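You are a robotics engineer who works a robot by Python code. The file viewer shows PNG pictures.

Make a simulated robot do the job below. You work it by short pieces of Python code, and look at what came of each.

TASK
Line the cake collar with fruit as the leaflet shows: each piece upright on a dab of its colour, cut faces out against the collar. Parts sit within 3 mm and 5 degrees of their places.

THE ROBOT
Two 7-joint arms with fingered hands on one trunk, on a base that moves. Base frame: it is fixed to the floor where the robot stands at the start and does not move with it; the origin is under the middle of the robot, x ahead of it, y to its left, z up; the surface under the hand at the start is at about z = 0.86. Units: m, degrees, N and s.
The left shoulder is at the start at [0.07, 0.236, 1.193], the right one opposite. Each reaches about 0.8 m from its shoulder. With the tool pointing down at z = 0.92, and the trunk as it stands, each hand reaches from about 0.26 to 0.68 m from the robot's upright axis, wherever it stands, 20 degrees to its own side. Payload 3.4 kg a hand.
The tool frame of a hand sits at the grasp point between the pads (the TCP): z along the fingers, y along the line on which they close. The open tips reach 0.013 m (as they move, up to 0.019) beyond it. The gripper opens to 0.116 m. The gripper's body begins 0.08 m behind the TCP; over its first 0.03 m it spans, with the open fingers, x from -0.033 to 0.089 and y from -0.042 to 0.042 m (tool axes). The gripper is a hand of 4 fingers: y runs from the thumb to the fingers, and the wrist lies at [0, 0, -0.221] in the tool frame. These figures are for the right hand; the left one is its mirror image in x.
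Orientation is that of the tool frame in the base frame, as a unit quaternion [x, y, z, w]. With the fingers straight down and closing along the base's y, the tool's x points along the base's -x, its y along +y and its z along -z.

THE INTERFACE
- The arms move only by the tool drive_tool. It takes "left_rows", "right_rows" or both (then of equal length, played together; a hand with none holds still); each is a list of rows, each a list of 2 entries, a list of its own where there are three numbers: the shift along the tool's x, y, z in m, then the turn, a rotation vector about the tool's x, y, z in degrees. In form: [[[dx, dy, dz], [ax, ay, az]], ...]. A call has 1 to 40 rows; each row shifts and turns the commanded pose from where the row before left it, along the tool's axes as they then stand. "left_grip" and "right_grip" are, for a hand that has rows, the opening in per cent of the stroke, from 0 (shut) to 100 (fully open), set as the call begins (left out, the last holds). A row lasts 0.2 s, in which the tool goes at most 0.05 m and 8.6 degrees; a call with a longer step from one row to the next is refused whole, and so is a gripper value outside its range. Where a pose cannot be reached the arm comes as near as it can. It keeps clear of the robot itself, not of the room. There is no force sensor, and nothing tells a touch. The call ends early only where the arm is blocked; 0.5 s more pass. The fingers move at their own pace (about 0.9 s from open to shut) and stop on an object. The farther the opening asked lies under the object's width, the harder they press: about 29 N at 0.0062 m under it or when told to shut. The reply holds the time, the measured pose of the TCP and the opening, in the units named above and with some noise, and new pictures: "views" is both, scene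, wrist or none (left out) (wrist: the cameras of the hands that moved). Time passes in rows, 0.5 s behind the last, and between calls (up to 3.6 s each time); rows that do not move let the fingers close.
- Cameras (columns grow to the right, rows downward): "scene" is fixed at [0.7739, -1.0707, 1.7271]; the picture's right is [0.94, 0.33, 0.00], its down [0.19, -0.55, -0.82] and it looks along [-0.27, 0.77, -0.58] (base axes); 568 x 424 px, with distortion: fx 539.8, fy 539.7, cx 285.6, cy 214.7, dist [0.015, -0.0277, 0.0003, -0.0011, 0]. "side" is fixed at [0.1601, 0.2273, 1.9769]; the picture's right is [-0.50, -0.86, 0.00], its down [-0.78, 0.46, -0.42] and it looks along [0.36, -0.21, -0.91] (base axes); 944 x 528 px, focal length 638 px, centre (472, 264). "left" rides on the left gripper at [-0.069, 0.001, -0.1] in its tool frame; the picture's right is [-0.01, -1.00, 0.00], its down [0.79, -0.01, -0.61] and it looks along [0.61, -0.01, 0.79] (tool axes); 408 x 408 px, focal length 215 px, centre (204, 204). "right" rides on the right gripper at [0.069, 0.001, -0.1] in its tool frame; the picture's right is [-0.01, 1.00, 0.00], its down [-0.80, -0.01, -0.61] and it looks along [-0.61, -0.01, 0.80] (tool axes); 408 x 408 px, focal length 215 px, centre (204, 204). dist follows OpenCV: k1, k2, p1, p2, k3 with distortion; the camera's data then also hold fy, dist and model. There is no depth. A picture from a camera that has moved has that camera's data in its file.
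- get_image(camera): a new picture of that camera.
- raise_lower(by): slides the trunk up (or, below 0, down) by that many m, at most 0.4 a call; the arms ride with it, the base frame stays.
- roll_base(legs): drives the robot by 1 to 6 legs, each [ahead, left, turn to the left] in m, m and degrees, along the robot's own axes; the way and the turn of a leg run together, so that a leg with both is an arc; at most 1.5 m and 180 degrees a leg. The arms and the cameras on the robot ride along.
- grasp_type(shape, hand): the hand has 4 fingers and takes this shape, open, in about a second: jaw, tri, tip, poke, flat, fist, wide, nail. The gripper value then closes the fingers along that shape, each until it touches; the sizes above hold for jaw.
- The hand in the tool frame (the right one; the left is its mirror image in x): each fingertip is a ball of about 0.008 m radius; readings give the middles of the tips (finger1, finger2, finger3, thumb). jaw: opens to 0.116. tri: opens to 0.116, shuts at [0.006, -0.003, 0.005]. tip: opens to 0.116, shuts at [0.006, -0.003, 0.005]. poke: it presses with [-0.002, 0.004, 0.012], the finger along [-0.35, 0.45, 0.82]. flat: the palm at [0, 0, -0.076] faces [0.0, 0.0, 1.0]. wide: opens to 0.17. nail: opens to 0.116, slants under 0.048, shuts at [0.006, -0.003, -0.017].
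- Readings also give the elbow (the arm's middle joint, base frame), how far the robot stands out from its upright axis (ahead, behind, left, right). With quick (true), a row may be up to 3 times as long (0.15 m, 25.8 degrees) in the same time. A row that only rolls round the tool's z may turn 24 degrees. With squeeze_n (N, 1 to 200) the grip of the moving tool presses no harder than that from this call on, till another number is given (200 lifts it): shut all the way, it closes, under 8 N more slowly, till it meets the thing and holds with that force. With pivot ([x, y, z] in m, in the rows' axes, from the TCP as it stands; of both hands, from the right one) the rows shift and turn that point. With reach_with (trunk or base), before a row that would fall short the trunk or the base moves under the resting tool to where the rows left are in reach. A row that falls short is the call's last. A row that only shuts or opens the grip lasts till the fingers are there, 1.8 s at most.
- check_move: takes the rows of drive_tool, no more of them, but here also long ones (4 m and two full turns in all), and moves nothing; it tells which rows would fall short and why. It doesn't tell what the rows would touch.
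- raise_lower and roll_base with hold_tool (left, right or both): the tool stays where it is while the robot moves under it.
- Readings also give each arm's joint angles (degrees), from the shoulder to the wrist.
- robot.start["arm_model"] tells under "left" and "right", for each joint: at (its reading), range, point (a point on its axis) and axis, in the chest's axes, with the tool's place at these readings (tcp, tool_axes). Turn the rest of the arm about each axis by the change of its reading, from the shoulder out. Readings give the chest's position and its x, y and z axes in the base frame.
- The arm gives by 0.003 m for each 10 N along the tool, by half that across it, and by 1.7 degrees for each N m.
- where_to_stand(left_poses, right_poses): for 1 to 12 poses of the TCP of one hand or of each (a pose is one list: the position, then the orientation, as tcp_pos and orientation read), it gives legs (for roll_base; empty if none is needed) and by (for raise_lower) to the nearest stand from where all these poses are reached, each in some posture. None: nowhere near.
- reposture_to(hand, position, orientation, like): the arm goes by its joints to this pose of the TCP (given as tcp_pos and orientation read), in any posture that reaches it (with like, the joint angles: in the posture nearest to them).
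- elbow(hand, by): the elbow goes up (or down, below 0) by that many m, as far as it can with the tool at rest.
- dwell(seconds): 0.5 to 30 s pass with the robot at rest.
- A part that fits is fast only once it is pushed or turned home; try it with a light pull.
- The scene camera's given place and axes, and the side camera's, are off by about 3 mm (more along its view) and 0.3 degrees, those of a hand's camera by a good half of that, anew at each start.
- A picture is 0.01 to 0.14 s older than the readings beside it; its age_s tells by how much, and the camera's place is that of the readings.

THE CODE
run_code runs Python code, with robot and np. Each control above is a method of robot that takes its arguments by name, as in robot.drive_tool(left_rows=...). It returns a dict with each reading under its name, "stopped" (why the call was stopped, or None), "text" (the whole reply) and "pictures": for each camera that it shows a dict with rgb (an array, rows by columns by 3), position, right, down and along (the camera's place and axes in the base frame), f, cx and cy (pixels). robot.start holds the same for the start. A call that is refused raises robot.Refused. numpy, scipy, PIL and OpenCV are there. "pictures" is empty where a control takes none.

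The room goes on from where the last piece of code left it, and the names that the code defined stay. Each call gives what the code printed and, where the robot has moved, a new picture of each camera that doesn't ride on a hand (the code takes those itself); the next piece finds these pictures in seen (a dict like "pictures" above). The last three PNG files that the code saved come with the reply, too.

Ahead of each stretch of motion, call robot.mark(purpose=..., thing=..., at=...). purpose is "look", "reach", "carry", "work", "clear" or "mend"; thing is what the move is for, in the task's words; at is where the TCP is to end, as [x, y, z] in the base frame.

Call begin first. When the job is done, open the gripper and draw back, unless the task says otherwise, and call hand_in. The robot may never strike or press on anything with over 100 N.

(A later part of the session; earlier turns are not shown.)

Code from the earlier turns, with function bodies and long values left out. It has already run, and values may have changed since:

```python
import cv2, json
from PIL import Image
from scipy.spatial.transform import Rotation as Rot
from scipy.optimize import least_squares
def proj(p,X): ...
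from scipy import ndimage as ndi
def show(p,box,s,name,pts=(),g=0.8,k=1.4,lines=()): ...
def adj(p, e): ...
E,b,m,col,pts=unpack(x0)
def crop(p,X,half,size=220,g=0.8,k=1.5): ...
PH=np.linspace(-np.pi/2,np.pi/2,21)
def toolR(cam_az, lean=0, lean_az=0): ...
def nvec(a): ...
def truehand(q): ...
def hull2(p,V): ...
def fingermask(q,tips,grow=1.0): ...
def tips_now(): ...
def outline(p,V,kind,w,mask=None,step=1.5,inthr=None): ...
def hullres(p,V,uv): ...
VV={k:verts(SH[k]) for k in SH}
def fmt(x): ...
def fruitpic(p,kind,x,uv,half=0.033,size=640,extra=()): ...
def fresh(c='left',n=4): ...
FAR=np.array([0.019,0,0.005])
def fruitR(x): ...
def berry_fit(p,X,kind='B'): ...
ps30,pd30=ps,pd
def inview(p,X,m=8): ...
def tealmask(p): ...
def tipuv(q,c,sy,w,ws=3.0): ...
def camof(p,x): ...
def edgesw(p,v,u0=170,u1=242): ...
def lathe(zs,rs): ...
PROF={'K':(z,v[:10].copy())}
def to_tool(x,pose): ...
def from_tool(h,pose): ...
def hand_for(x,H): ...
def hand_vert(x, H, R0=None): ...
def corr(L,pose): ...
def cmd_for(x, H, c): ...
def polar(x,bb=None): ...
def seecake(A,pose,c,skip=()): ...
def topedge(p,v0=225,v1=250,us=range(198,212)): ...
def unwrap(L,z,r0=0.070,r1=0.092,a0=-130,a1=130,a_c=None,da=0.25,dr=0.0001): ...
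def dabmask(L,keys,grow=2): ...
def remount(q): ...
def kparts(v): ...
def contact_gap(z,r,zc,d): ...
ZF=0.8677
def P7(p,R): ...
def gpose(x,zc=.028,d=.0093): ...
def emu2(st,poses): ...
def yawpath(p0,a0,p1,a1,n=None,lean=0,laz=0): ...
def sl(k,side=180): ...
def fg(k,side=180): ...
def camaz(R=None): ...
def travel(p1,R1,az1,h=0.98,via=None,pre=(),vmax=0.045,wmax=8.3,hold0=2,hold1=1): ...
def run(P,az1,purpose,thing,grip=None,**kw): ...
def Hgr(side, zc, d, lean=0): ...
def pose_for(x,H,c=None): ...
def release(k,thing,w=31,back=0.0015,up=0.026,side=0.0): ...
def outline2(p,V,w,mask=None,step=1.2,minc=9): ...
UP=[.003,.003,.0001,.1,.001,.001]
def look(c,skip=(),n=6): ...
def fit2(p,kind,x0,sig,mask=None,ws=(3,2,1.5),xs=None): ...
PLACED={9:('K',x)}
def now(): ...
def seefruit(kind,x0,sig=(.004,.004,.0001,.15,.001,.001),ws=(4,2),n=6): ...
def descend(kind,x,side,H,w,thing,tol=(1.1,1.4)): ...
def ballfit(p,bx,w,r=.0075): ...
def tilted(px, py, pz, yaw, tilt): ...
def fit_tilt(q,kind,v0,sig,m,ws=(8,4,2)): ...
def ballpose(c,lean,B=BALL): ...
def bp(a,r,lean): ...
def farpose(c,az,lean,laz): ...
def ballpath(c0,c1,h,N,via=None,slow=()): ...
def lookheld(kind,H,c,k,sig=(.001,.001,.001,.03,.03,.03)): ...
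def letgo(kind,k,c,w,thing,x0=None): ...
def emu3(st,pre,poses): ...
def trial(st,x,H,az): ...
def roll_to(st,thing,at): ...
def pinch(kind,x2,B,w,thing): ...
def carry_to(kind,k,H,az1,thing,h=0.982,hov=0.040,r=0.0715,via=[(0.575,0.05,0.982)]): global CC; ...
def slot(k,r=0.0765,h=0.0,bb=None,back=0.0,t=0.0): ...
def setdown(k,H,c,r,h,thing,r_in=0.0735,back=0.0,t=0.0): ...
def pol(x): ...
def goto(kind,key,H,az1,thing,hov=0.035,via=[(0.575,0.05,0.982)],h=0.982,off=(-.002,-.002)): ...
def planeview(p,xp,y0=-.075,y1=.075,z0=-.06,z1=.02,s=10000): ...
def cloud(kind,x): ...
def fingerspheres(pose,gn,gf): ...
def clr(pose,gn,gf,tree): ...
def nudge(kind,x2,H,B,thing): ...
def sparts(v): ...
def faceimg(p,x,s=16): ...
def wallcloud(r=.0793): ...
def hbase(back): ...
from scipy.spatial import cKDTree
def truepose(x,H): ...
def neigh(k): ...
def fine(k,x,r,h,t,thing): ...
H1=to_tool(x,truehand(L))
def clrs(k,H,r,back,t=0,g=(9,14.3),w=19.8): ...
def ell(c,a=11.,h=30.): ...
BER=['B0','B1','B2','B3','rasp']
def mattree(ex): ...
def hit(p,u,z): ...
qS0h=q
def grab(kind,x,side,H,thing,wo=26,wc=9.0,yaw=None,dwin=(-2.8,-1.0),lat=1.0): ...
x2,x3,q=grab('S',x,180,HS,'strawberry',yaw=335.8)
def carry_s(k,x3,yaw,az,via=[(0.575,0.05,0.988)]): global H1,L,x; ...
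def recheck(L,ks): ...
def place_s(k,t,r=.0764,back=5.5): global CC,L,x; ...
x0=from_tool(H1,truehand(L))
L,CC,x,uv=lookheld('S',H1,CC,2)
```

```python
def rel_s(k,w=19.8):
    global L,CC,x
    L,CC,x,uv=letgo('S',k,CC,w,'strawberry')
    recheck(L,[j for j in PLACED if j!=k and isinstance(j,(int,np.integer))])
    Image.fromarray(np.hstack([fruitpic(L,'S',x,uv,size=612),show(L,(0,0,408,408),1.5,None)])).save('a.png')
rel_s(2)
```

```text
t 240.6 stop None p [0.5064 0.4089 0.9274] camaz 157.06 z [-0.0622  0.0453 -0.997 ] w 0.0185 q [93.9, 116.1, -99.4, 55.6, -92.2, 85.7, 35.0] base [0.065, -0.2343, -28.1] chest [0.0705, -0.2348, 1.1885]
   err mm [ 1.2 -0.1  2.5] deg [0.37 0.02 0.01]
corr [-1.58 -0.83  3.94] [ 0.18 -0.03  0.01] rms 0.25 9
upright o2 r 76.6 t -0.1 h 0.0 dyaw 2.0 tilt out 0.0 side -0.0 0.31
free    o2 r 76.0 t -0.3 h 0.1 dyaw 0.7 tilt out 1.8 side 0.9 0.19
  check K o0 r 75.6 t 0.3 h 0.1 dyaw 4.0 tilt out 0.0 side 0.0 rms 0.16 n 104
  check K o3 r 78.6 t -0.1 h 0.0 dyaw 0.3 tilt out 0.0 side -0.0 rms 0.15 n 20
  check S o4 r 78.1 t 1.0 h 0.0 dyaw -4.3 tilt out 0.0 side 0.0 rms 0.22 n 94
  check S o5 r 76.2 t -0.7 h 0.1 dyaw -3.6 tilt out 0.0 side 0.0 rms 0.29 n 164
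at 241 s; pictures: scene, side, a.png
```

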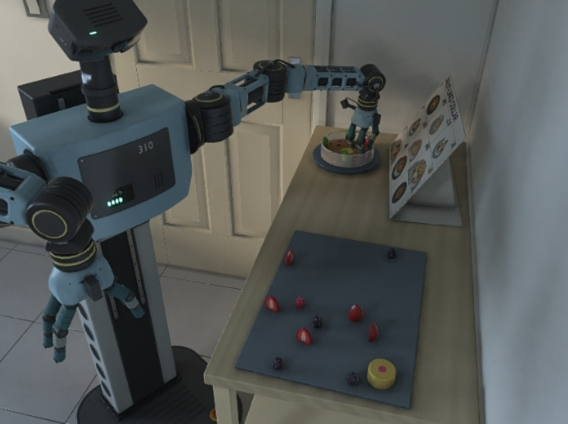

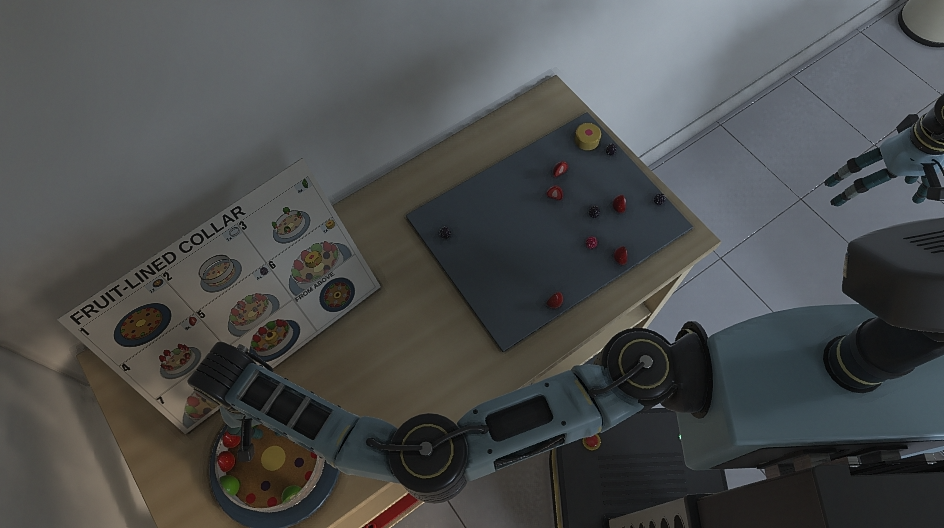

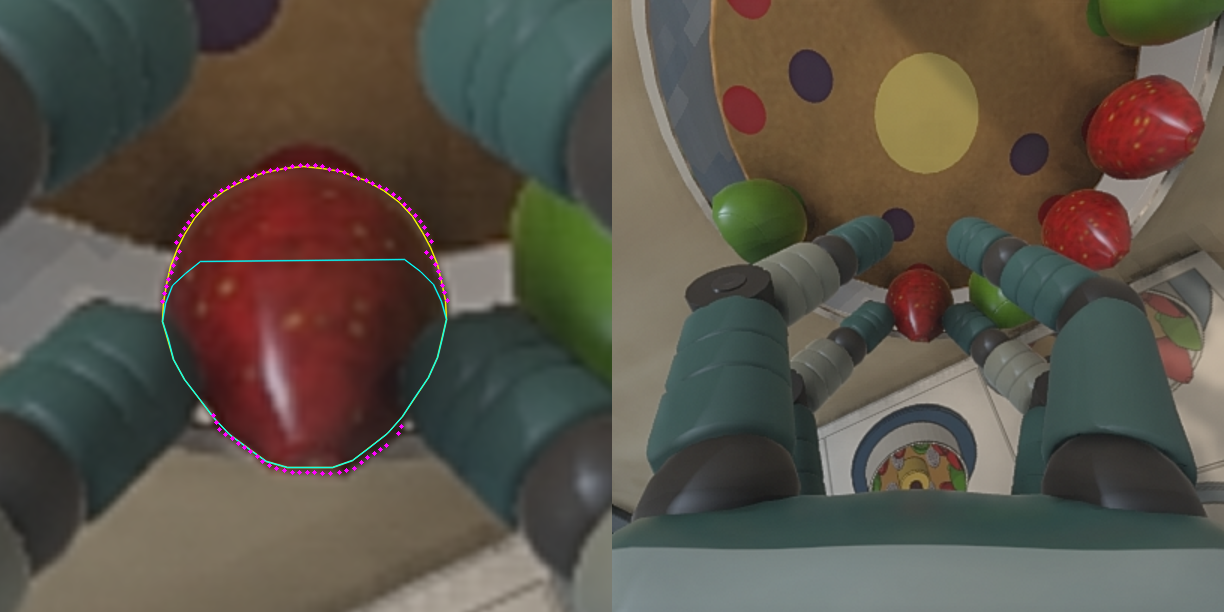

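```python
HS=Hgr(180,.0342,.002,-4)
x,q,uv=goto('S','S5',HS,81,'strawberry',hov=.03,via=None,h=.988,off=(0,0))
Image.fromarray(np.hstack([fruitpic(q,'S',x,uv,size=612),show(q,(0,0,408,408),1.5,None)])).save('a.png')
VIEWS=[q]
```

```text
t 246.2 stop None p [ 0.5661 -0.332   0.9381] camaz 81.16 z [ 0.0143  0.0754 -0.997 ] w 0.0185 q [87.3, 36.6, -92.7, 95.0, -93.6, 90.2, 77.9] base [0.065, -0.2343, -28.1] chest [0.0701, -0.2372, 1.1952]
   err mm [-0.2  1.  -0.1] deg [ 0.37 -0.21 -0.15]
[ 563.2 -353.4  867.7] yaw 261.3 tilt [0. 0.] -> [ 561.7 -355.3  867.7] yaw 261.3 tilt [-0.  0.] rms 0.31 74
at 246 s; pictures: scene, side, a.png
```

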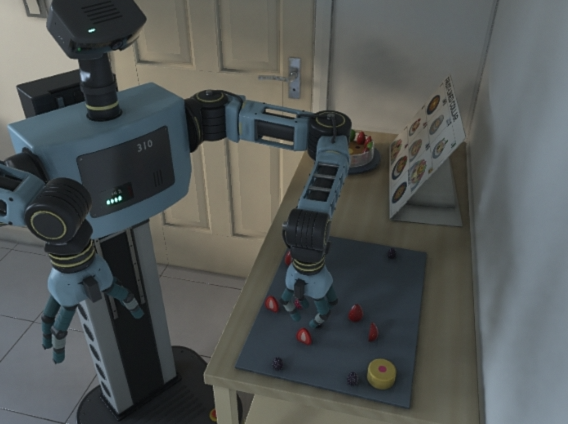

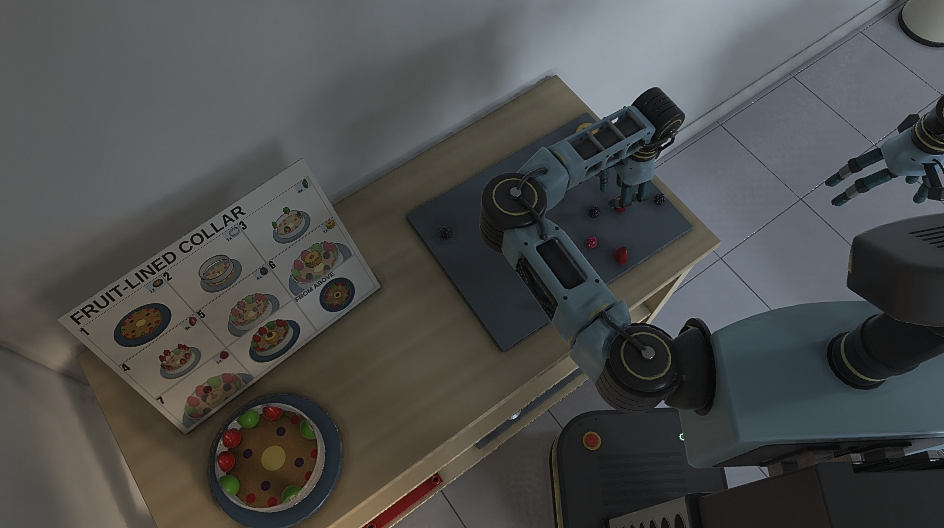

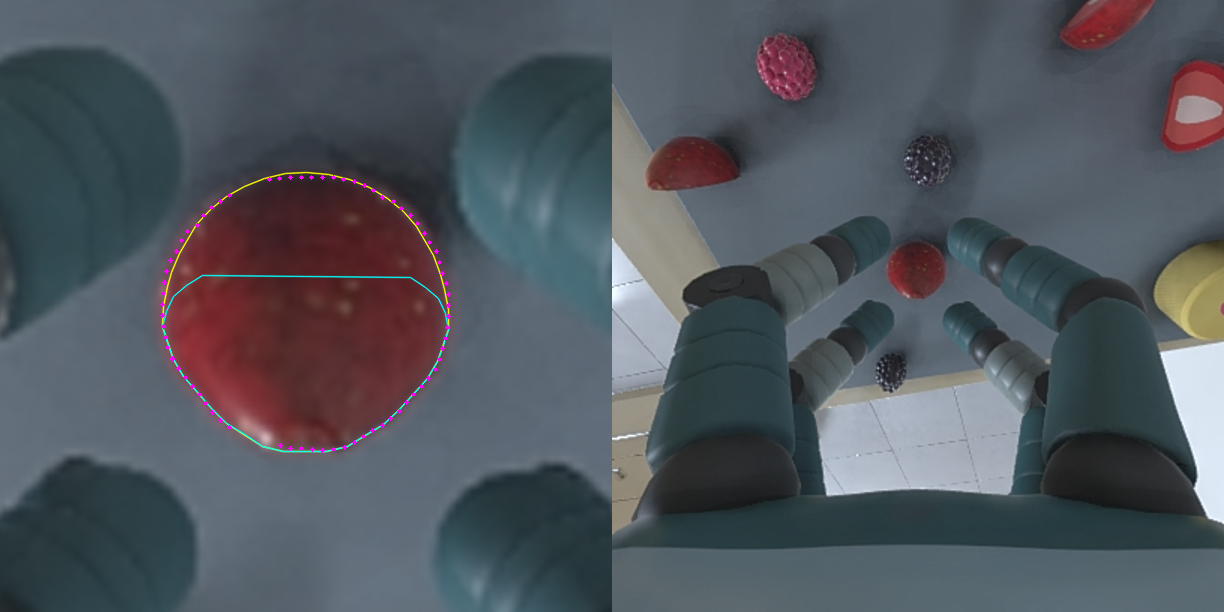

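```python
x2,x3,q=grab('S',x,180,HS,'strawberry',yaw=261.3);VIEWS.append(q)
```

```text
t 247.4 stop None p [ 0.5658 -0.3343  0.9067] camaz 81.16 z [ 0.013   0.0769 -0.997 ] w 0.0253 q [84.4, 35.7, -94.2, 93.6, -96.1, 87.1, 77.8] base [0.065, -0.2343, -28.1] chest [0.0701, -0.2373, 1.1952]
   err mm [ 1.   0.6 -1.5] deg [ 0.46 -0.13 -0.15]
ball in fruit [-2.1  1.  34.2] err [ 0.1 -1.1  0. ] dyaw -3.0 rms 0.26
nudged [-0.9 -0.5 34.2] rms 0.21 60
yaw fit 258.7 used 261.3
t 253.5 stop None p [ 0.5646 -0.3352  0.9074] camaz 81.16 z [ 0.013   0.0769 -0.997 ] w 0.0161 q [84.5, 35.7, -94.2, 94.0, -96.1, 87.2, 78.2] base [0.065, -0.2343, -28.1] chest [0.07, -0.2372, 1.1952]
   err mm [ 0.9 -0.5 -0.9] deg [ 0.46 -0.13 -0.15]
pinched [-0.9 -0.4 34.2] -> [-0.8 -0.  34.1] rot [-1.9 -0.3 -3.3] rms 0.23 n 47 gaps near 10.7 far 17.2
ok True
at 254 s; pictures: scene, side, a.png
```

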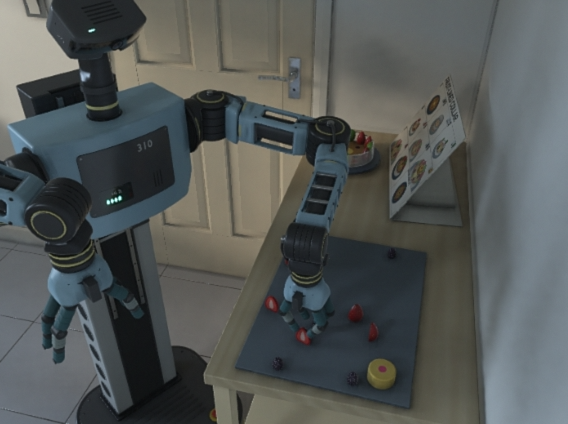

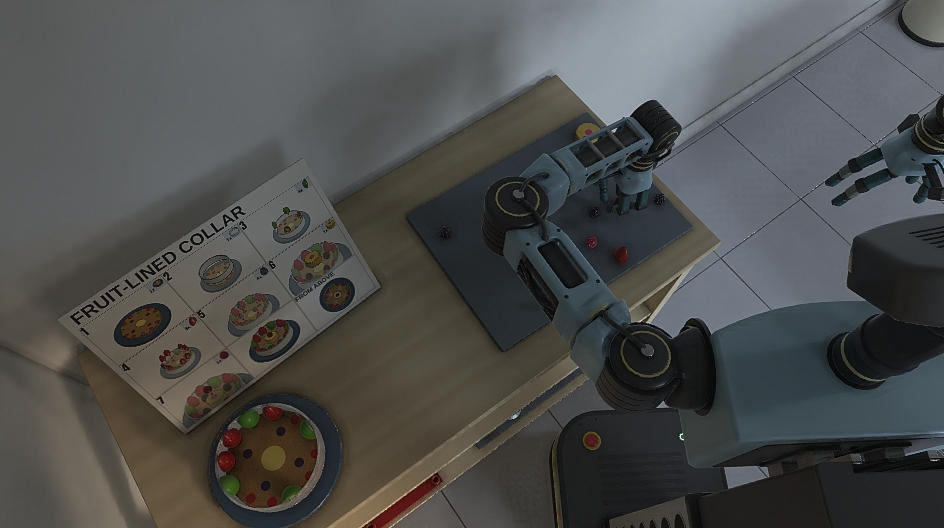

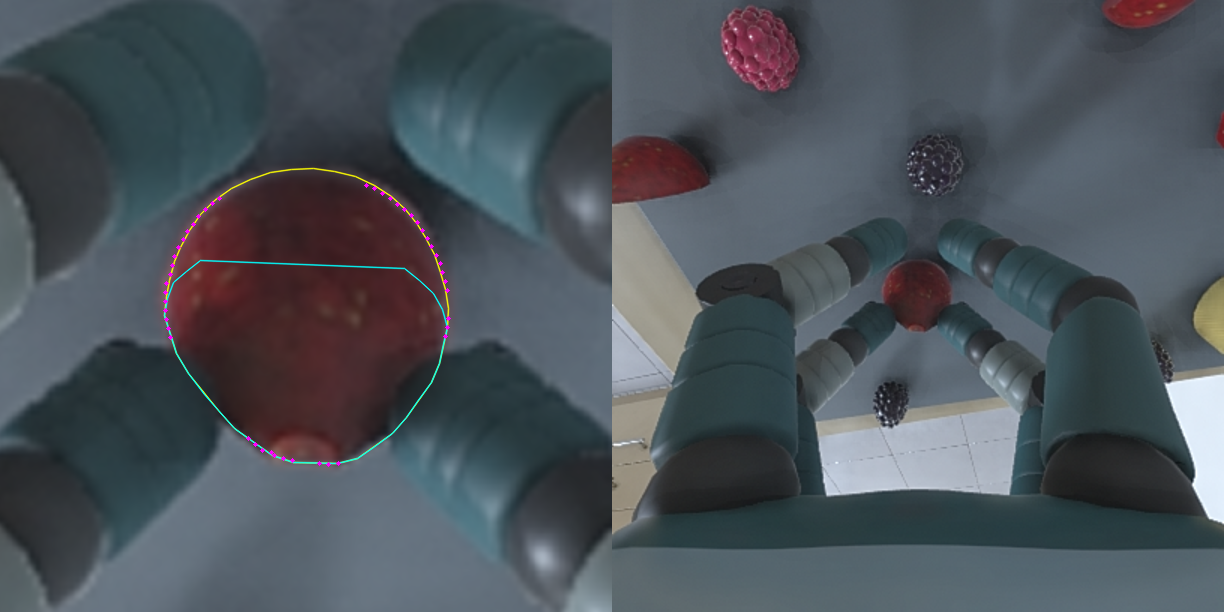

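```python
H0=carry_s(1,x3,260.3,125,via=None);recheck(L,list(PLACED))
```

```text
[22.3  1.2 39. ]
t 261.7 stop None p [0.4905 0.3905 0.9714] camaz 126.47 z [-0.0382  0.0574 -0.9976] w 0.0083 q [91.4, 124.2, -89.4, 69.3, -95.4, 91.8, 9.4] base [0.065, -0.2343, -28.1] chest [0.0688, -0.2347, 1.1892]
   err mm [1.7 0.2 0.7] deg [ 0.07 -0.19  0.02]
corr [-0.7  0.3  3.2] [ 0.07 -0.12 -0.08] rms 0.22 11
o1 r 71.2 t 1.3 h 45.3 dyaw -0.1 tilt out -0.0 side -0.1 -> o1 r 70.1 t 2.0 h 44.7 dyaw -0.1 tilt out -1.2 side 0.7 0.44 20
[ 11.9  12.6 -11.6 -13.5]
[21.3  0.5 39.6]
  check K o0 r 75.7 t 0.1 h 0.0 dyaw 1.9 tilt out 0.0 side 0.0 rms 0.09 n 12
  check K o3 r 77.7 t 0.1 h 0.1 dyaw -5.6 tilt out 0.0 side -0.0 rms 0.18 n 86
  check S o4 r 78.0 t 0.9 h 0.1 dyaw -1.2 tilt out 0.0 side -0.0 rms 0.40 n 122
  check S o2 r 76.6 t -0.1 h 0.0 dyaw 2.0 tilt out 0.0 side -0.0 rms nan n 0
at 262 s; pictures: scene, side, a.png
```

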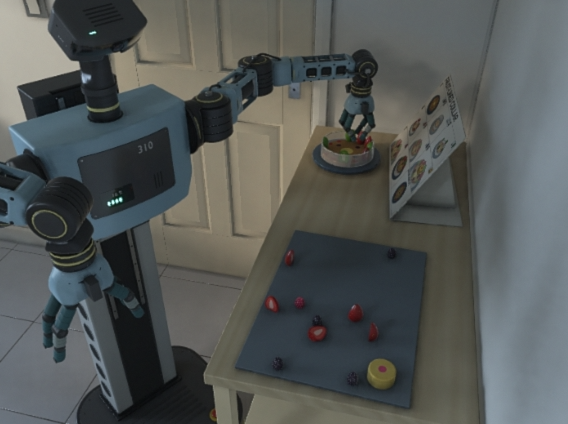

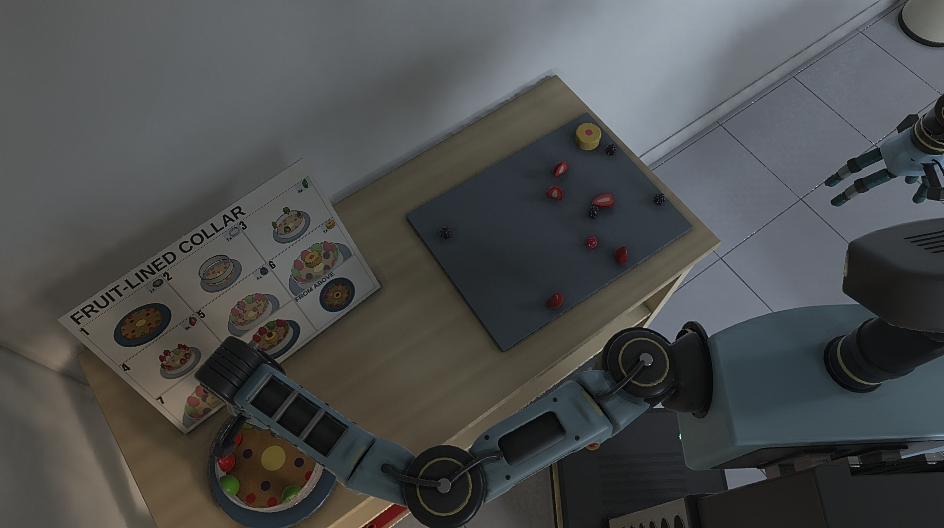

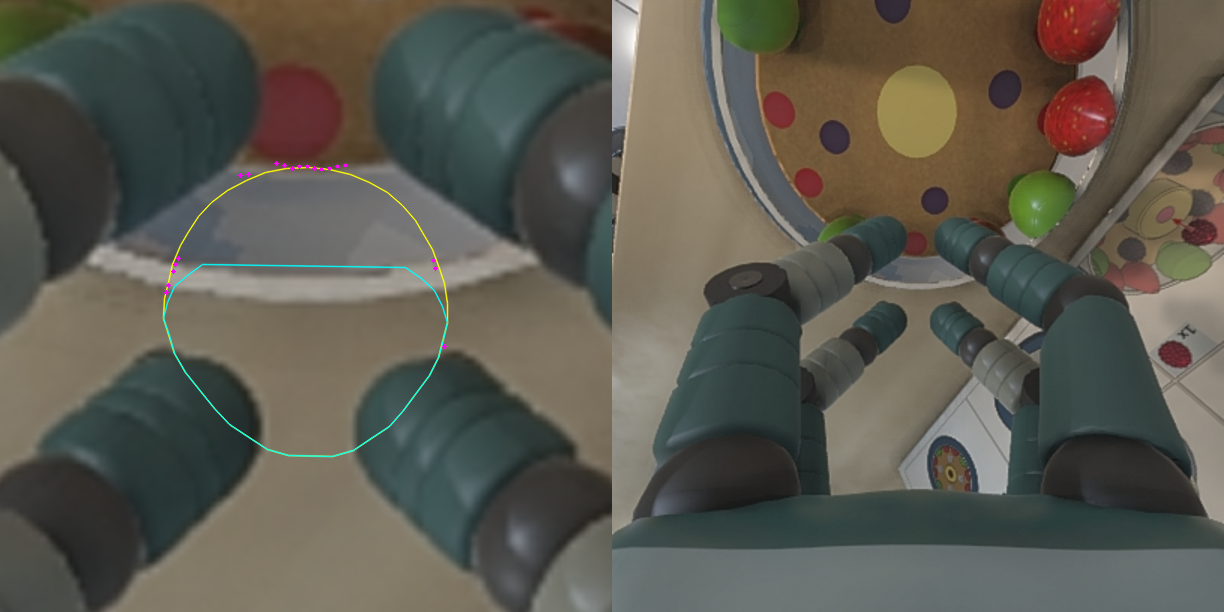

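```python
print(PROF['S'],np.degrees(np.arctan2(-np.diff(PROF['S'][1]),np.diff(PROF['S'][0]))).round(1))
print(PROF['K'],np.degrees(np.arctan2(-np.diff(PROF['K'][1]),np.diff(PROF['K'][0]))).round(1))
SD=adj(fresh('side',12),E['side']);SC=adj(fresh('scene',12),E['scene'])
X=np.array([.575,-.32,.878])
Image.fromarray(np.hstack([crop(SD,X,.05,640)[0],crop(SC,X,.05,640)[0]])).save('a.png')
```

```text
(array([ 0.    ,  2.8977,  5.7954,  9.659 , 13.5227, 17.3863, 21.2499, 25.1135, 28.9771, 31.8749, 34.7726, 37.1873, 39.1191, 40.085 ]), array([12.5281, 14.1907, 15.5302, 16.1154, 16.2251, 15.337 , 14.4501, 13.0408, 11.1268,  9.6914,  8.0193,  5.8976,  4.203 ,  2.1696])) [-29.8 -24.8  -8.6  -1.6  12.9  12.9  20.   26.4  26.4  30.   41.3  41.3  64.6]
(array([ 0. ,  3. ,  7. , 12. , 18. , 24. , 28.7, 35.4, 38.3, 39.3]), array([11.8, 13.9, 15.7, 16.5, 17.1, 16.5, 15.7, 11.2,  5.9,  3. ])) [-35.  -24.2  -9.1  -5.7   5.7   9.7  33.9  61.3  71. ]
at 262 s; pictures: a.png
```

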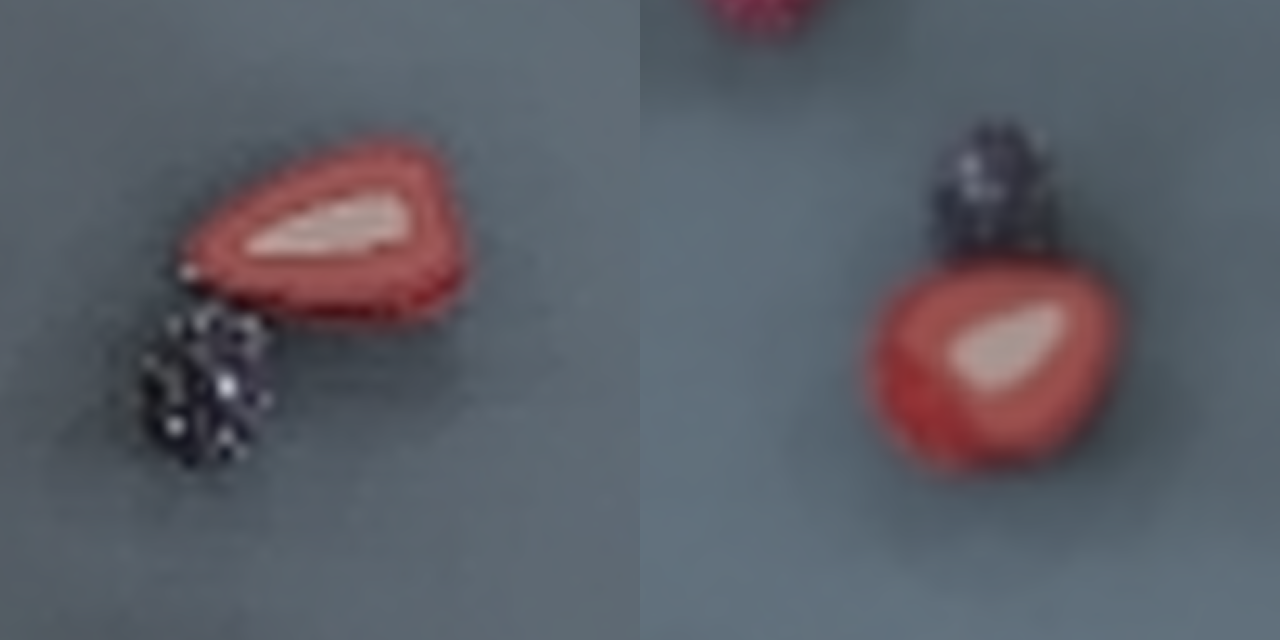

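```python
q=VIEWS[1];t,R=truehand(q)
m=fingermask(q,[[-.0177,.0133,.005,1],[.019,.0166,.005,1],[.019,-.0166,.005,-1],[-.0177,-.0133,.005,-1]],1)
def inh2(x,pose,B): return (fruitR(x).T@(pose[0]+pose[1]@B-x[:3])*1000).round(1)
xa,rms,uv=fit2(q,'S',x2,[.003,.003,.003,.05,.08,.08],m,ws=(3,2,1.5));print(fmt(xa),rms,len(uv),inh2(xa,(t,R),FAR))
xb,rms,uvb=fit2(q,'S',x2,[.003,.003,.003,.05,.001,.001],m,ws=(3,2,1.5));print(fmt(xb),rms,len(uvb),inh2(xb,(t,R),FAR))
def big(q,X,half=.028,size=700,g=.6,k=1.6): return crop(q,X,half,size,g,k)
im,tf=big(q,xa[:3]+[0,0,.025])
im2=fruitpic(q,'S',xa,uv,size=700)
Image.fromarray(np.hstack([im,im2])).save('a.png')
qh=VIEWS[0];m0=fingermask(qh,[[-.0177,.0175,.005,1],[.019,.0175,.005,1],[.019,-.0175,.005,-1],[-.0177,-.0175,.005,-1]],1)
xc,rms,uvc=fit2(qh,'S',x2,[.003,.003,.003,.05,.001,.001],m0,ws=(3,2,1.5));print(fmt(xc),rms,len(uvc))
```

```text
[ 560.3 -353.6  866.2] yaw 261.0 tilt [2.1 0.1] 0.2131930802850377 81 [-1.8  0.2 35.7]
[ 560.6 -353.3  868.4] yaw 261.0 tilt [ 0. -0.] 0.20520402263851878 81 [-0.2  0.2 33.6]
[ 561.9 -355.5  867.2] yaw 261.7 tilt [ 0. -0.] 0.21506207866414417 96
at 262 s; pictures: a.png
```

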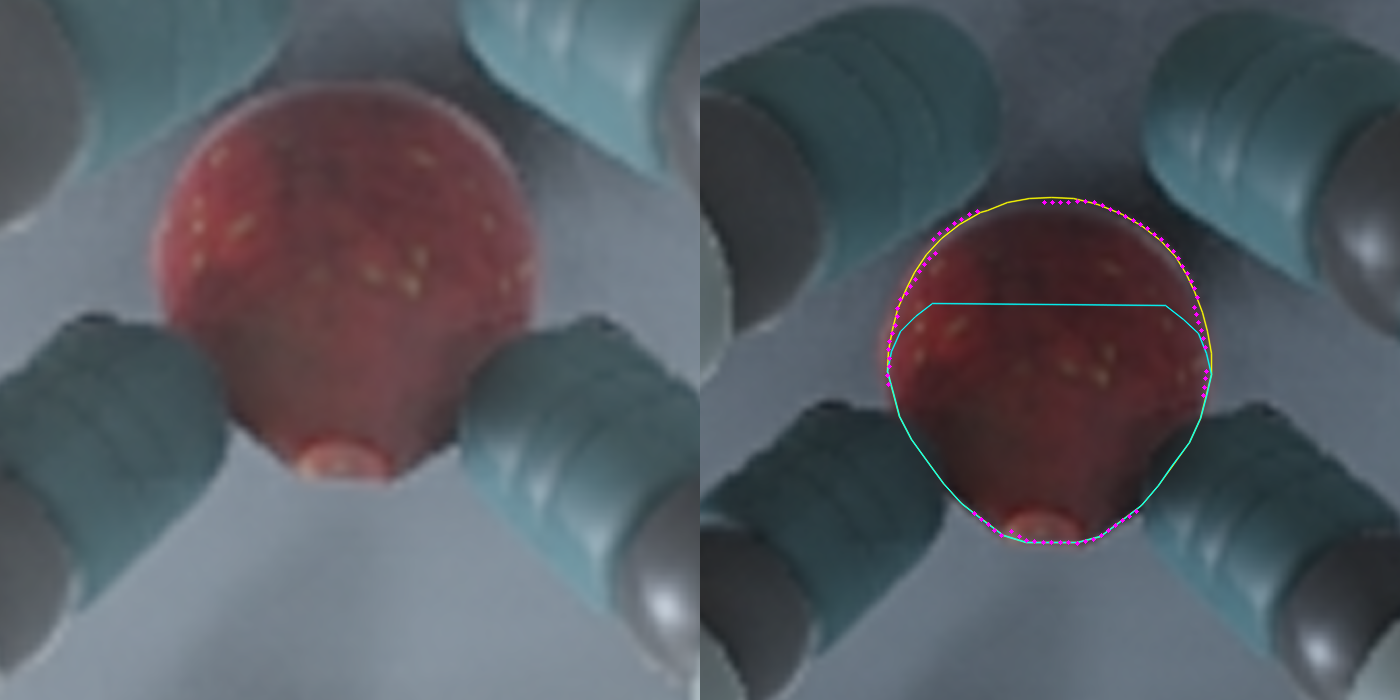

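```python
def lying(v):
    # v: com-ish x,y,z ; az of the tip direction ; pitch (tip up +) ; roll about the axis.  returns (t,R) of the fruit frame
    az,pi,ro=v[3:6];zf=np.array([np.cos(az)*np.cos(pi),np.sin(az)*np.cos(pi),np.sin(pi)])
    yf=np.cross(zf,[0,0,1.]);yf/=np.linalg.norm(yf);xf=np.cross(yf,zf)
    R=Rot.from_rotvec(zf*ro).as_matrix()@np.c_[xf,yf,zf]
    return np.array(v[:3])-R@[0,0,.017],R
def Wl(v): t,R=lying(v);return VV['S']@R.T+t
def fitly(views,v0,sig,ws=(3,2,1.5),zf=ZF,masks=None,ol=None):
    v0=np.array(v0,float);v=v0.copy();sig=np.array(sig,float);masks=masks or [None]*len(views)
    for w in ws:
        U=[(ol or (lambda p,V,w,m:outline(p,V,'S',w,m,step=.7)))(p,Wl(v),w,m) for p,m in zip(views,masks)]
        s=least_squares(lambda z:np.r_[np.concatenate([hullres(p,Wl(v0+z*sig),u)/.5 for p,u in zip(views,U)]),(Wl(v0+z*sig)[:,2].min()-zf)/.0003,z],(v-v0)/sig,loss='soft_l1');v=v0+s.x*sig
    return v,np.sqrt(np.mean(s.fun[:-7]**2))*.5,U,np.sqrt(np.diag(np.linalg.inv(s.jac.T@s.jac)))*sig
def picly(p,v,uv,half=.04,size=640):
    im,tf=crop(p,np.array(v[:3]),half,size);W=Wl(v)
    cv2.polylines(im,[np.int32(tf(hull2(p,W)[0]))],True,(255,255,0),1,cv2.LINE_AA)
    U=tf(proj(p,W)).reshape(-1,len(PH),2);cv2.polylines(im,[np.int32(np.r_[U[:,0],U[::-1,-1]])],True,(0,255,255),1,cv2.LINE_AA)
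    for q_ in tf(uv): cv2.circle(im,(int(q_[0]),int(q_[1])),2,(255,0,255),-1)
    return im
best=None
for az in (30,45,60):
  for ro in (-20,0,20):
    v,rms,U,sd=fitly([SD,SC],[.578,-.325,.883,np.radians(az),0,np.radians(ro)],[.01,.01,.004,.5,.3,.5],ws=(5,3,2,1.5))
    print(az,ro,(v[:3]*1000).round(1),np.degrees(v[3:]).round(1),'rms %.2f'%rms,[len(u) for u in U])
    if best is None or rms<best[1]: best=(v,rms,U,sd)
v,rms,U,sd=best;print(sd[:3]*1000,np.degrees(sd[3:]))
Image.fromarray(np.hstack([picly(SD,v,U[0]),picly(SC,v,U[1])])).save('a.png')
for k in BER: print(k,(berry_fit(SD,pts[k])[0]*1000).round(1),(pts[k]*1000).round(1))
```

```text
30 -20 [ 584.8 -329.   885.1] [ 66.  -10.2  16.2] rms 0.26 [83, 78]
30 0 [ 584.8 -329.   885.1] [ 66.  -10.2  16.3] rms 0.26 [83, 78]
30 20 [ 585.8 -329.1  882.7] [ 53.5 -19.8  58.4] rms 0.51 [51, 79]
45 -20 [ 584.8 -329.   885.1] [ 66.2 -10.2  16.4] rms 0.26 [83, 78]
45 0 [ 584.8 -329.   885.1] [ 66.  -10.2  16.3] rms 0.26 [83, 78]
45 20 [ 585.4 -329.   884.2] [ 59.9 -14.9  32.6] rms 0.34 [46, 78]
60 -20 [ 584.8 -329.   885.1] [ 66.2 -10.2  16.4] rms 0.26 [83, 78]
60 0 [ 584.8 -329.   885.1] [ 66.2 -10.2  16.4] rms 0.26 [83, 78]
60 20 [ 584.8 -329.   885.1] [ 66.2 -10.2  16.5] rms 0.26 [83, 78]
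[0.1737 0.1744 0.2035] [0.9428 1.0325 1.4594]
B0 [682.9 -21.7  10. ] [683.1 -20.8 879.3]
B1 [ 580.4 -311.1   18.8] [ 574.4 -298.7  879.3]
B2 [ 678.4 -414.9    8.9] [ 678.6 -413.8  879.3]
B3 [ 536.  -440.6   18.9] [ 531.7 -426.5  878.9]
rasp [ 520.9 -254.9   10.8] [ 521.1 -255.4  879.4]
at 262 s; pictures: a.png
```

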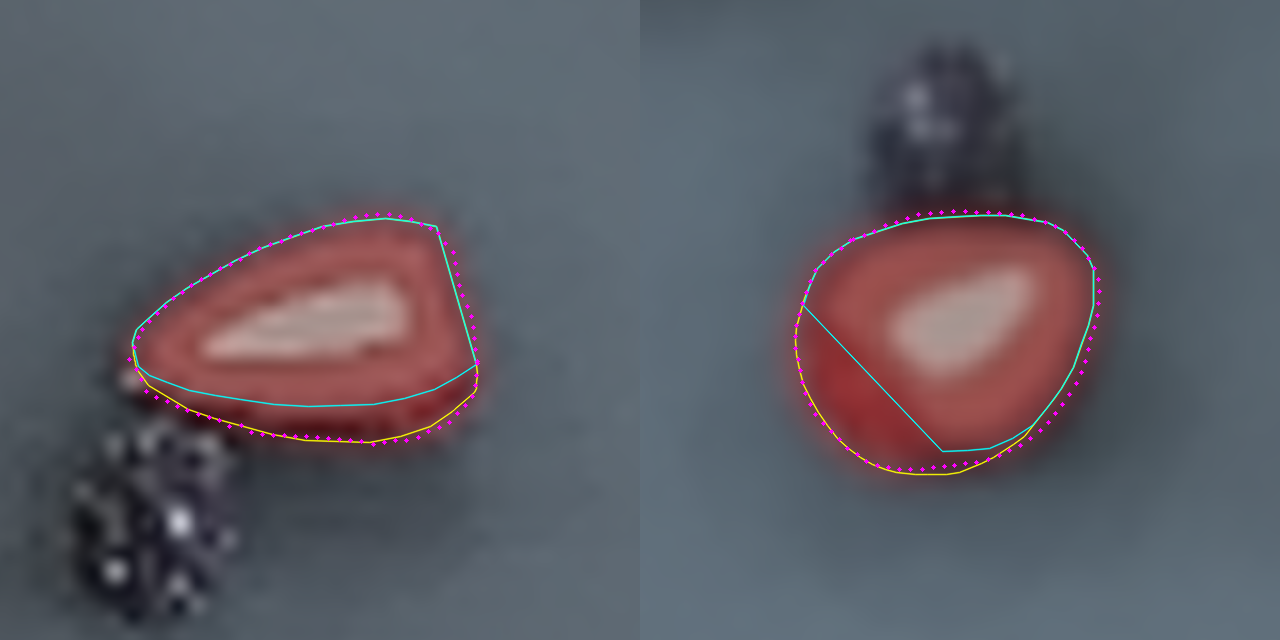

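```python
def cc(p,X,half=.022,size=330,g=.6,k=1.7): return crop(p,np.array(X),half,size,g,k)[0]
row1=np.hstack([cc(VIEWS[0],pts['B1']),cc(VIEWS[1],pts['B1']),cc(VIEWS[1],pts['B3']),cc(qS0h,pts['B0'])])
row2=np.hstack([cc(VIEWS[0],pts['rasp']),cc(VIEWS[1],pts['rasp']),cc(SC,pts['rasp']),cc(SC,pts['B3'])])
Image.fromarray(np.vstack([row1,row2])).save('a.png')
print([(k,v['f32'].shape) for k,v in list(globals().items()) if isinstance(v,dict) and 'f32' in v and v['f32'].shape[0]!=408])
```

```text
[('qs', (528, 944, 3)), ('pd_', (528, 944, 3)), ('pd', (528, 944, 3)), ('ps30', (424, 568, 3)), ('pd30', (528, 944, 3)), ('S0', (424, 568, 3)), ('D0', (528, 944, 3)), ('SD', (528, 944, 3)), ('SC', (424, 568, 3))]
at 262 s; pictures: a.png
```

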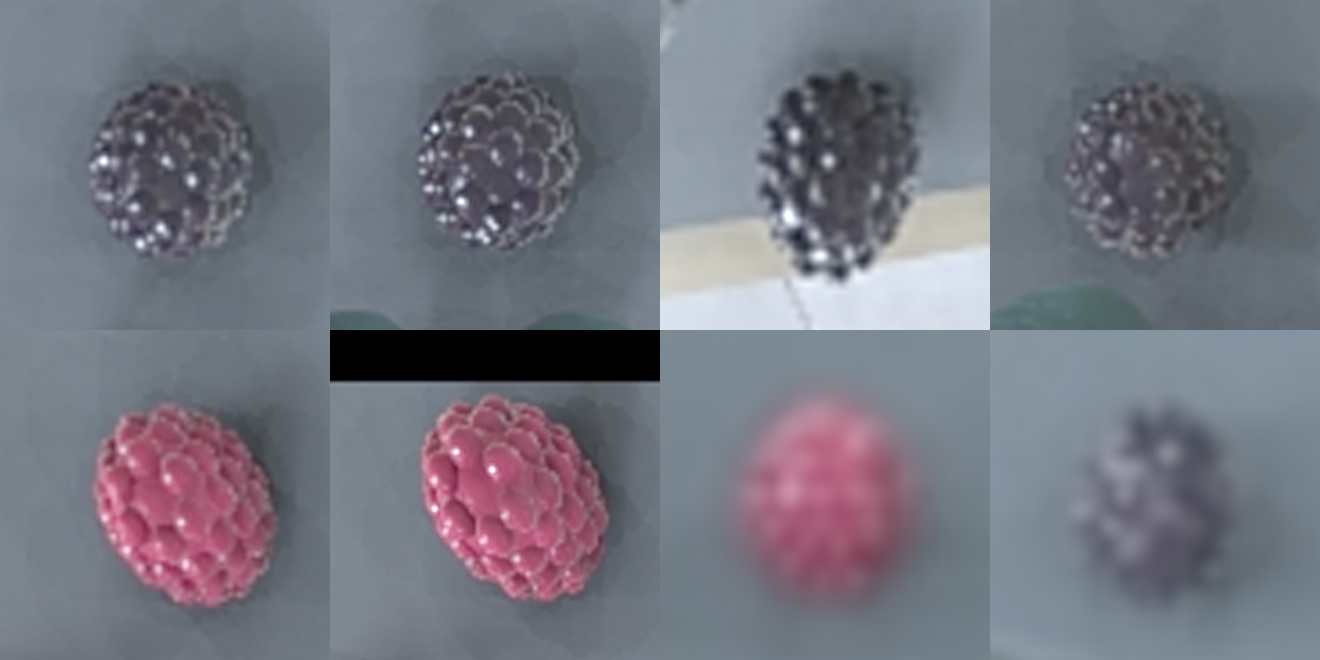

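```python
A24=np.linspace(0,2*np.pi,28,endpoint=False)
def berryV(R,H,zc):
    a=H-zc;zz=np.r_[0,zc+a*np.sin(np.linspace(-np.arcsin(min(zc/a,.999)),np.pi/2,14))[1:]];rr=R*np.sqrt(np.clip(1-((zz-zc)/a)**2,1e-4,1))
    return np.concatenate([np.c_[r*np.cos(A24),r*np.sin(A24),np.full(28,z)] for z,r in zip(zz,rr)])*1e-3
def bedge(p,V,w,mask=None,kind='B',step=1.0):
    H_,eq=hull2(p,V);Hc=np.r_[H_,H_[:1]];S_=np.r_[0,np.cumsum(np.linalg.norm(np.diff(Hc,axis=0),axis=1))]
    ss=np.arange(0,S_[-1],step);at=lambda s:np.c_[np.interp(s%S_[-1],S_,Hc[:,0]),np.interp(s%S_[-1],S_,Hc[:,1])]
    u=at(ss);t=at(ss+1)-at(ss-1);t/=np.linalg.norm(t,axis=1,keepdims=True);nn=np.c_[t[:,1],-t[:,0]];nn*=np.sign((nn*(u-H_.mean(0))).sum(1))[:,None]
    s=np.arange(-w-2,w+2.01,.1);xx=u[:,0,None]+nn[:,0,None]*s;yy=u[:,1,None]+nn[:,1,None]*s
    pr=np.stack([ndi.map_coordinates(p['f32'][...,j],[yy-.5,xx-.5],order=1,mode='nearest') for j in range(3)],-1)
    out=[];Hh,Ww=p['f32'].shape[:2]
    for i in range(len(u)):
        if xx[i].min()<1 or yy[i].min()<1 or xx[i].max()>Ww-1 or yy[i].max()>Hh-1: continue
        if mask is not None and mask[np.int32(yy[i,10:]*2),np.int32(xx[i,10:]*2)].any(): continue
        bg=pr[i,-12:].mean(0);cb=bg/bg.sum()
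        dev=np.linalg.norm(pr[i]/pr[i].sum(1,keepdims=True)-cb,axis=1)*6+np.abs(np.log(pr[i].sum(1)/bg.sum()))*.8
        thr=max(.16,.45*np.percentile(dev[:len(s)//2+5],80));k=np.nonzero(dev>thr)[0]
        if len(k)==0 or k[-1]>len(s)-16 or k[-1]<15: continue
        out.append(u[i]+nn[i]*s[k[-1]])
    return np.array(out).reshape(-1,2)
def bpic(p,V,uv,half=.022,size=330):
    im,tf=crop(p,(V.min(0)+V.max(0))/2,half,size,.6,1.7);cv2.polylines(im,[np.int32(tf(hull2(p,V)[0]))],True,(255,255,0),1,cv2.LINE_AA)
    for q_ in (tf(uv) if len(uv) else []): cv2.circle(im,(int(q_[0]),int(q_[1])),1,(255,0,255),-1)
    return im
def fitshape(obs,sh0,ws=(4,2.5,2)):
    z0=np.r_[sh0,np.concatenate([X[:2]*1000 for p,X in obs])];z=z0.copy()
    Vs=lambda z:[berryV(*z[:3])+[z[3+2*i]*1e-3,z[4+2*i]*1e-3,ZF] for i in range(len(obs))]
    for w in ws:
        U=[bedge(p,V,w) for (p,X),V in zip(obs,Vs(z))]
        z=least_squares(lambda z:np.r_[np.concatenate([hullres(p,V,u)/.5 for (p,X),V,u in zip(obs,Vs(z),U)]),(z-z0)/3],z,loss='soft_l1').x
    return z,Vs(z),U
obs=[(VIEWS[0],pts['B1']),(VIEWS[1],pts['B1']),(VIEWS[1],pts['B3']),(qS0h,pts['B0'])]
z,Vs,U=fitshape(obs,[10.3,26,12]);print(z.round(1));SHB=z[:3]
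row1=np.hstack([bpic(p,V,u) for (p,X),V,u in zip(obs,Vs,U)])
obs=[(VIEWS[0],pts['rasp']),(VIEWS[1],pts['rasp']),(SC,pts['rasp']),(SD,pts['rasp'])]
z,Vs,U=fitshape(obs,[10.8,24,10]);print(z.round(1));SHR=z[:3]
row2=np.hstack([bpic(p,V,u) for (p,X),V,u in zip(obs,Vs,U)])
row3=np.hstack([cc(adj(pd30,E['side']),pts['B1']),cc(SD,pts['B1']),cc(adj(ps30,E['scene']),pts['B1']),cc(SC,pts['B1'])])
Image.fromarray(np.vstack([row1,row2,row3])).save('a.png')
```

```text
[  10.7   26.1   12.   575.6 -299.4  575.  -298.6  533.6 -426.6  683.5  -21.6]
[  10.9   23.7    9.4  523.  -257.3  523.3 -256.6  521.3 -254.5  521.2 -255.6]
at 262 s; pictures: a.png
```

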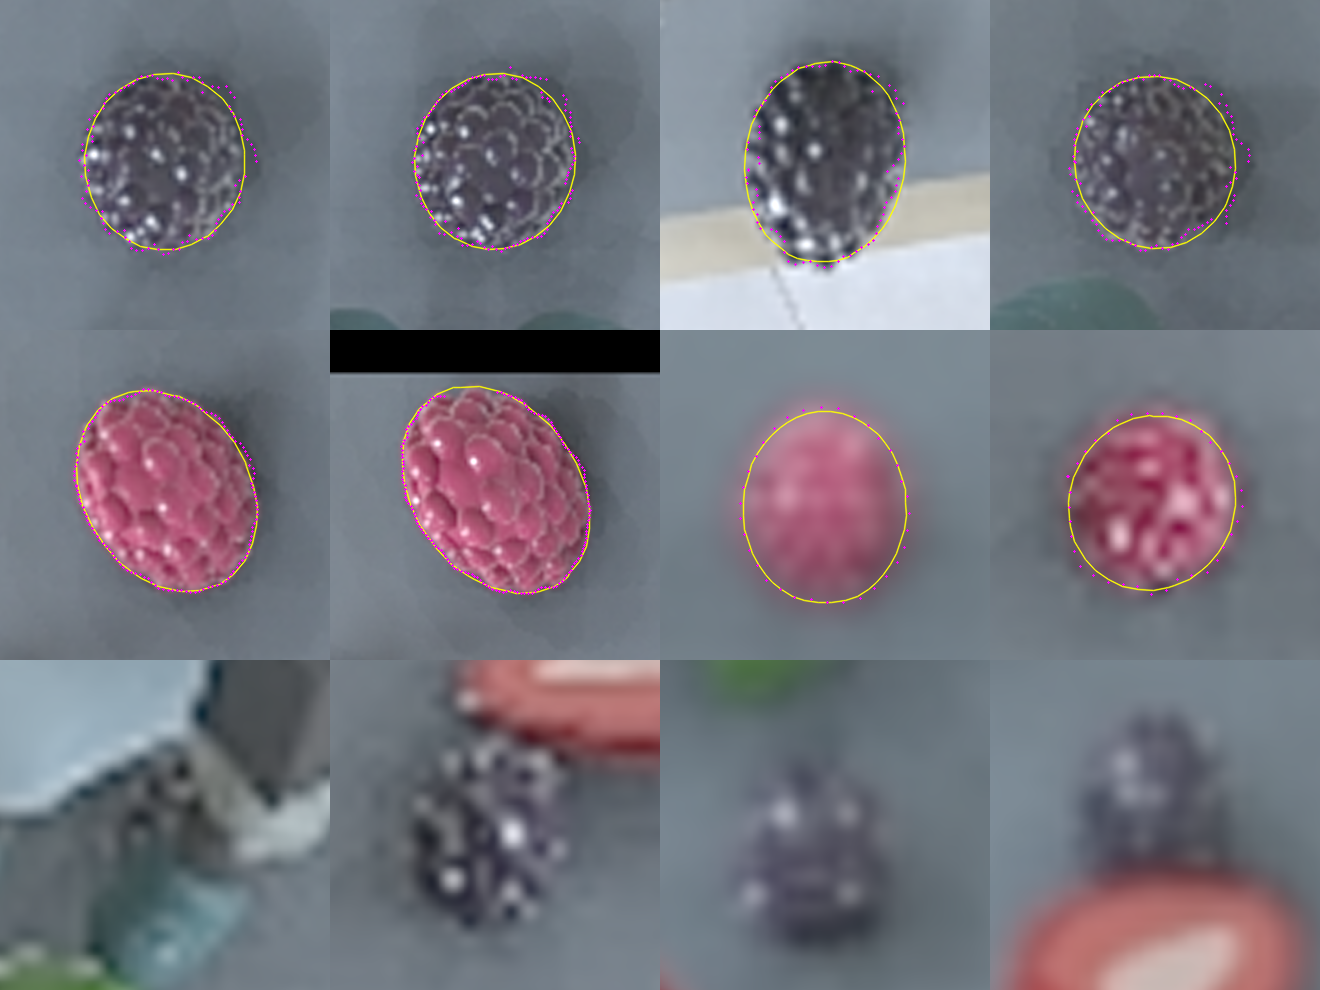

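```python
VB=berryV(*SHB);VR=berryV(*SHR)
rows=[]
for k in ('B0','B1','B2','B3'):
    V=VB+[pts[k][0],pts[k][1],ZF];rows.append(np.vstack([bpic(SD,V,[]),bpic(SC,V,[])]))
Image.fromarray(np.hstack(rows)).save('a.png')
v5=v.copy()
```

```text
at 262 s; pictures: a.png
```

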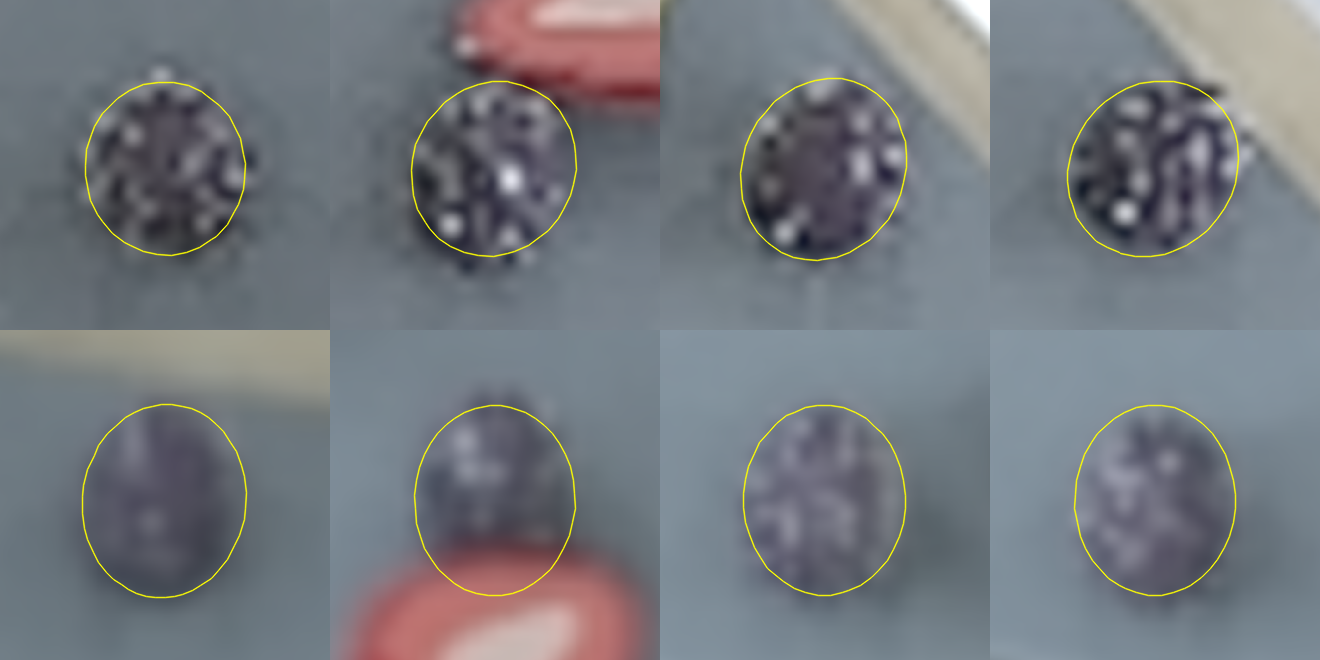

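```python
pts['B1']=np.array([.5738,-.2975,.8793])
def dense(sh,c):
    R_,H_,zc=sh;a=H_-zc;zz=np.linspace(0,H_,50);rr=R_*np.sqrt(np.clip(1-((zz-zc)/a)**2,0,1));an=np.linspace(0,2*np.pi,70)
    return np.concatenate([np.c_[r*np.cos(an),r*np.sin(an),np.full(70,z)] for z,r in zip(zz,rr)])*1e-3+[c[0],c[1],ZF]
TB1=cKDTree(dense(SHB,pts['B1']))
def bellypose(v,zc,d,ro,lam,dyaw=0):
    t,R=lying(v);c=t+R@[-d,0,zc];az=np.degrees(v[3])+dyaw;ax=nvec(np.radians(az))
    Rh=Rot.from_rotvec(ax*np.radians(ro)).as_matrix()@toolR(az,lam,az);return c-Rh@FAR,Rh
def floorc(ps,gn,gf):
    S=fingerspheres(ps,gn,gf);return ((S[...,2]-S[...,3]).min(1)-ZF)*1000
cl0=cloud('S',np.zeros(6));t5,R5=lying(v5);T5=cKDTree(cl0@R5.T+t5)
for zc in (19,21,23):
  for ro,d in ((8,.002),(14,.001),(14,.002)):
    ps=bellypose(v5,zc*1e-3,d,ro,0)
    g=min(g for g in np.arange(20,40,.2) if clr(ps,g,g,T5)[2:].min()>0)
    S=fingerspheres(ps,g,g)[2:,0,:3];loc=((S-t5)@R5*1000).round(1)
    print(zc,ro,d,'contact %.1f'%g,'B1 open',clr(ps,g+6,g+6,TB1),'shut',clr(ps,g-9,g-2,TB1),'mat',floorc(ps,g+6,g+6).round(1),loc.tolist())
```

```text
19 8 0.002 contact 30.0 B1 open [-2.9 31.6  5.3 34.7] shut [-3.1 24.6  4.9 31.2] mat [10.8  2.5 10.8  2.5] [[-5.4, -22.7, 18.4], [1.4, 22.7, 19.6]]
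19 14 0.001 contact 30.4 B1 open [-1.5 31.7  6.  34.6] shut [-1.9 24.7  5.6 31.1] mat [14.8  0.5 14.8  0.5] [[-2.0, -23.2, 18.0], [-0.0, 23.2, 20.0]]
19 14 0.002 contact 30.0 B1 open [-2.1 31.2  5.9 34.3] shut [-2.4 24.2  5.4 30.8] mat [13.8 -0.4 13.8 -0.4] [[-3.0, -23.0, 18.0], [-1.0, 23.0, 20.0]]
21 8 0.002 contact 29.0 B1 open [-1.3 31.8  3.2 33.4] shut [-1.2 24.8  2.9 29.8] mat [10.3  2.3 10.3  2.3] [[-5.3, -22.3, 20.4], [1.3, 22.3, 21.6]]
21 14 0.001 contact 29.4 B1 open [-0.1 31.8  4.  33.4] shut [-0.2 25.   3.6 29.8] mat [14.3  0.3 14.3  0.3] [[-2.0, -22.7, 20.0], [-0.0, 22.7, 22.0]]
21 14 0.002 contact 29.2 B1 open [-0.5 31.5  3.8 33.2] shut [-0.7 24.6  3.4 29.6] mat [13.3 -0.6 13.3 -0.6] [[-3.0, -22.6, 20.0], [-1.0, 22.6, 22.0]]
23 8 0.002 contact 28.0 B1 open [ 0.4 32.   1.1 32.2] shut [ 0.7 25.1  0.9 28.6] mat [9.9 2.  9.9 2. ] [[-5.2, -21.8, 22.5], [1.2, 21.8, 23.5]]
23 14 0.001 contact 28.4 B1 open [ 1.5 32.1  1.9 32.2] shut [ 1.6 25.3  1.6 28.6] mat [13.8  0.1 13.8  0.1] [[-2.0, -22.2, 22.0], [-0.0, 22.2, 24.0]]
23 14 0.002 contact 28.2 B1 open [ 1.1 31.7  1.8 32. ] shut [ 1.2 24.9  1.5 28.3] mat [12.9 -0.8 12.9 -0.8] [[-3.0, -22.1, 22.1], [-1.0, 22.1, 23.9]]
at 262 s; pictures: none, as the robot has not moved
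```

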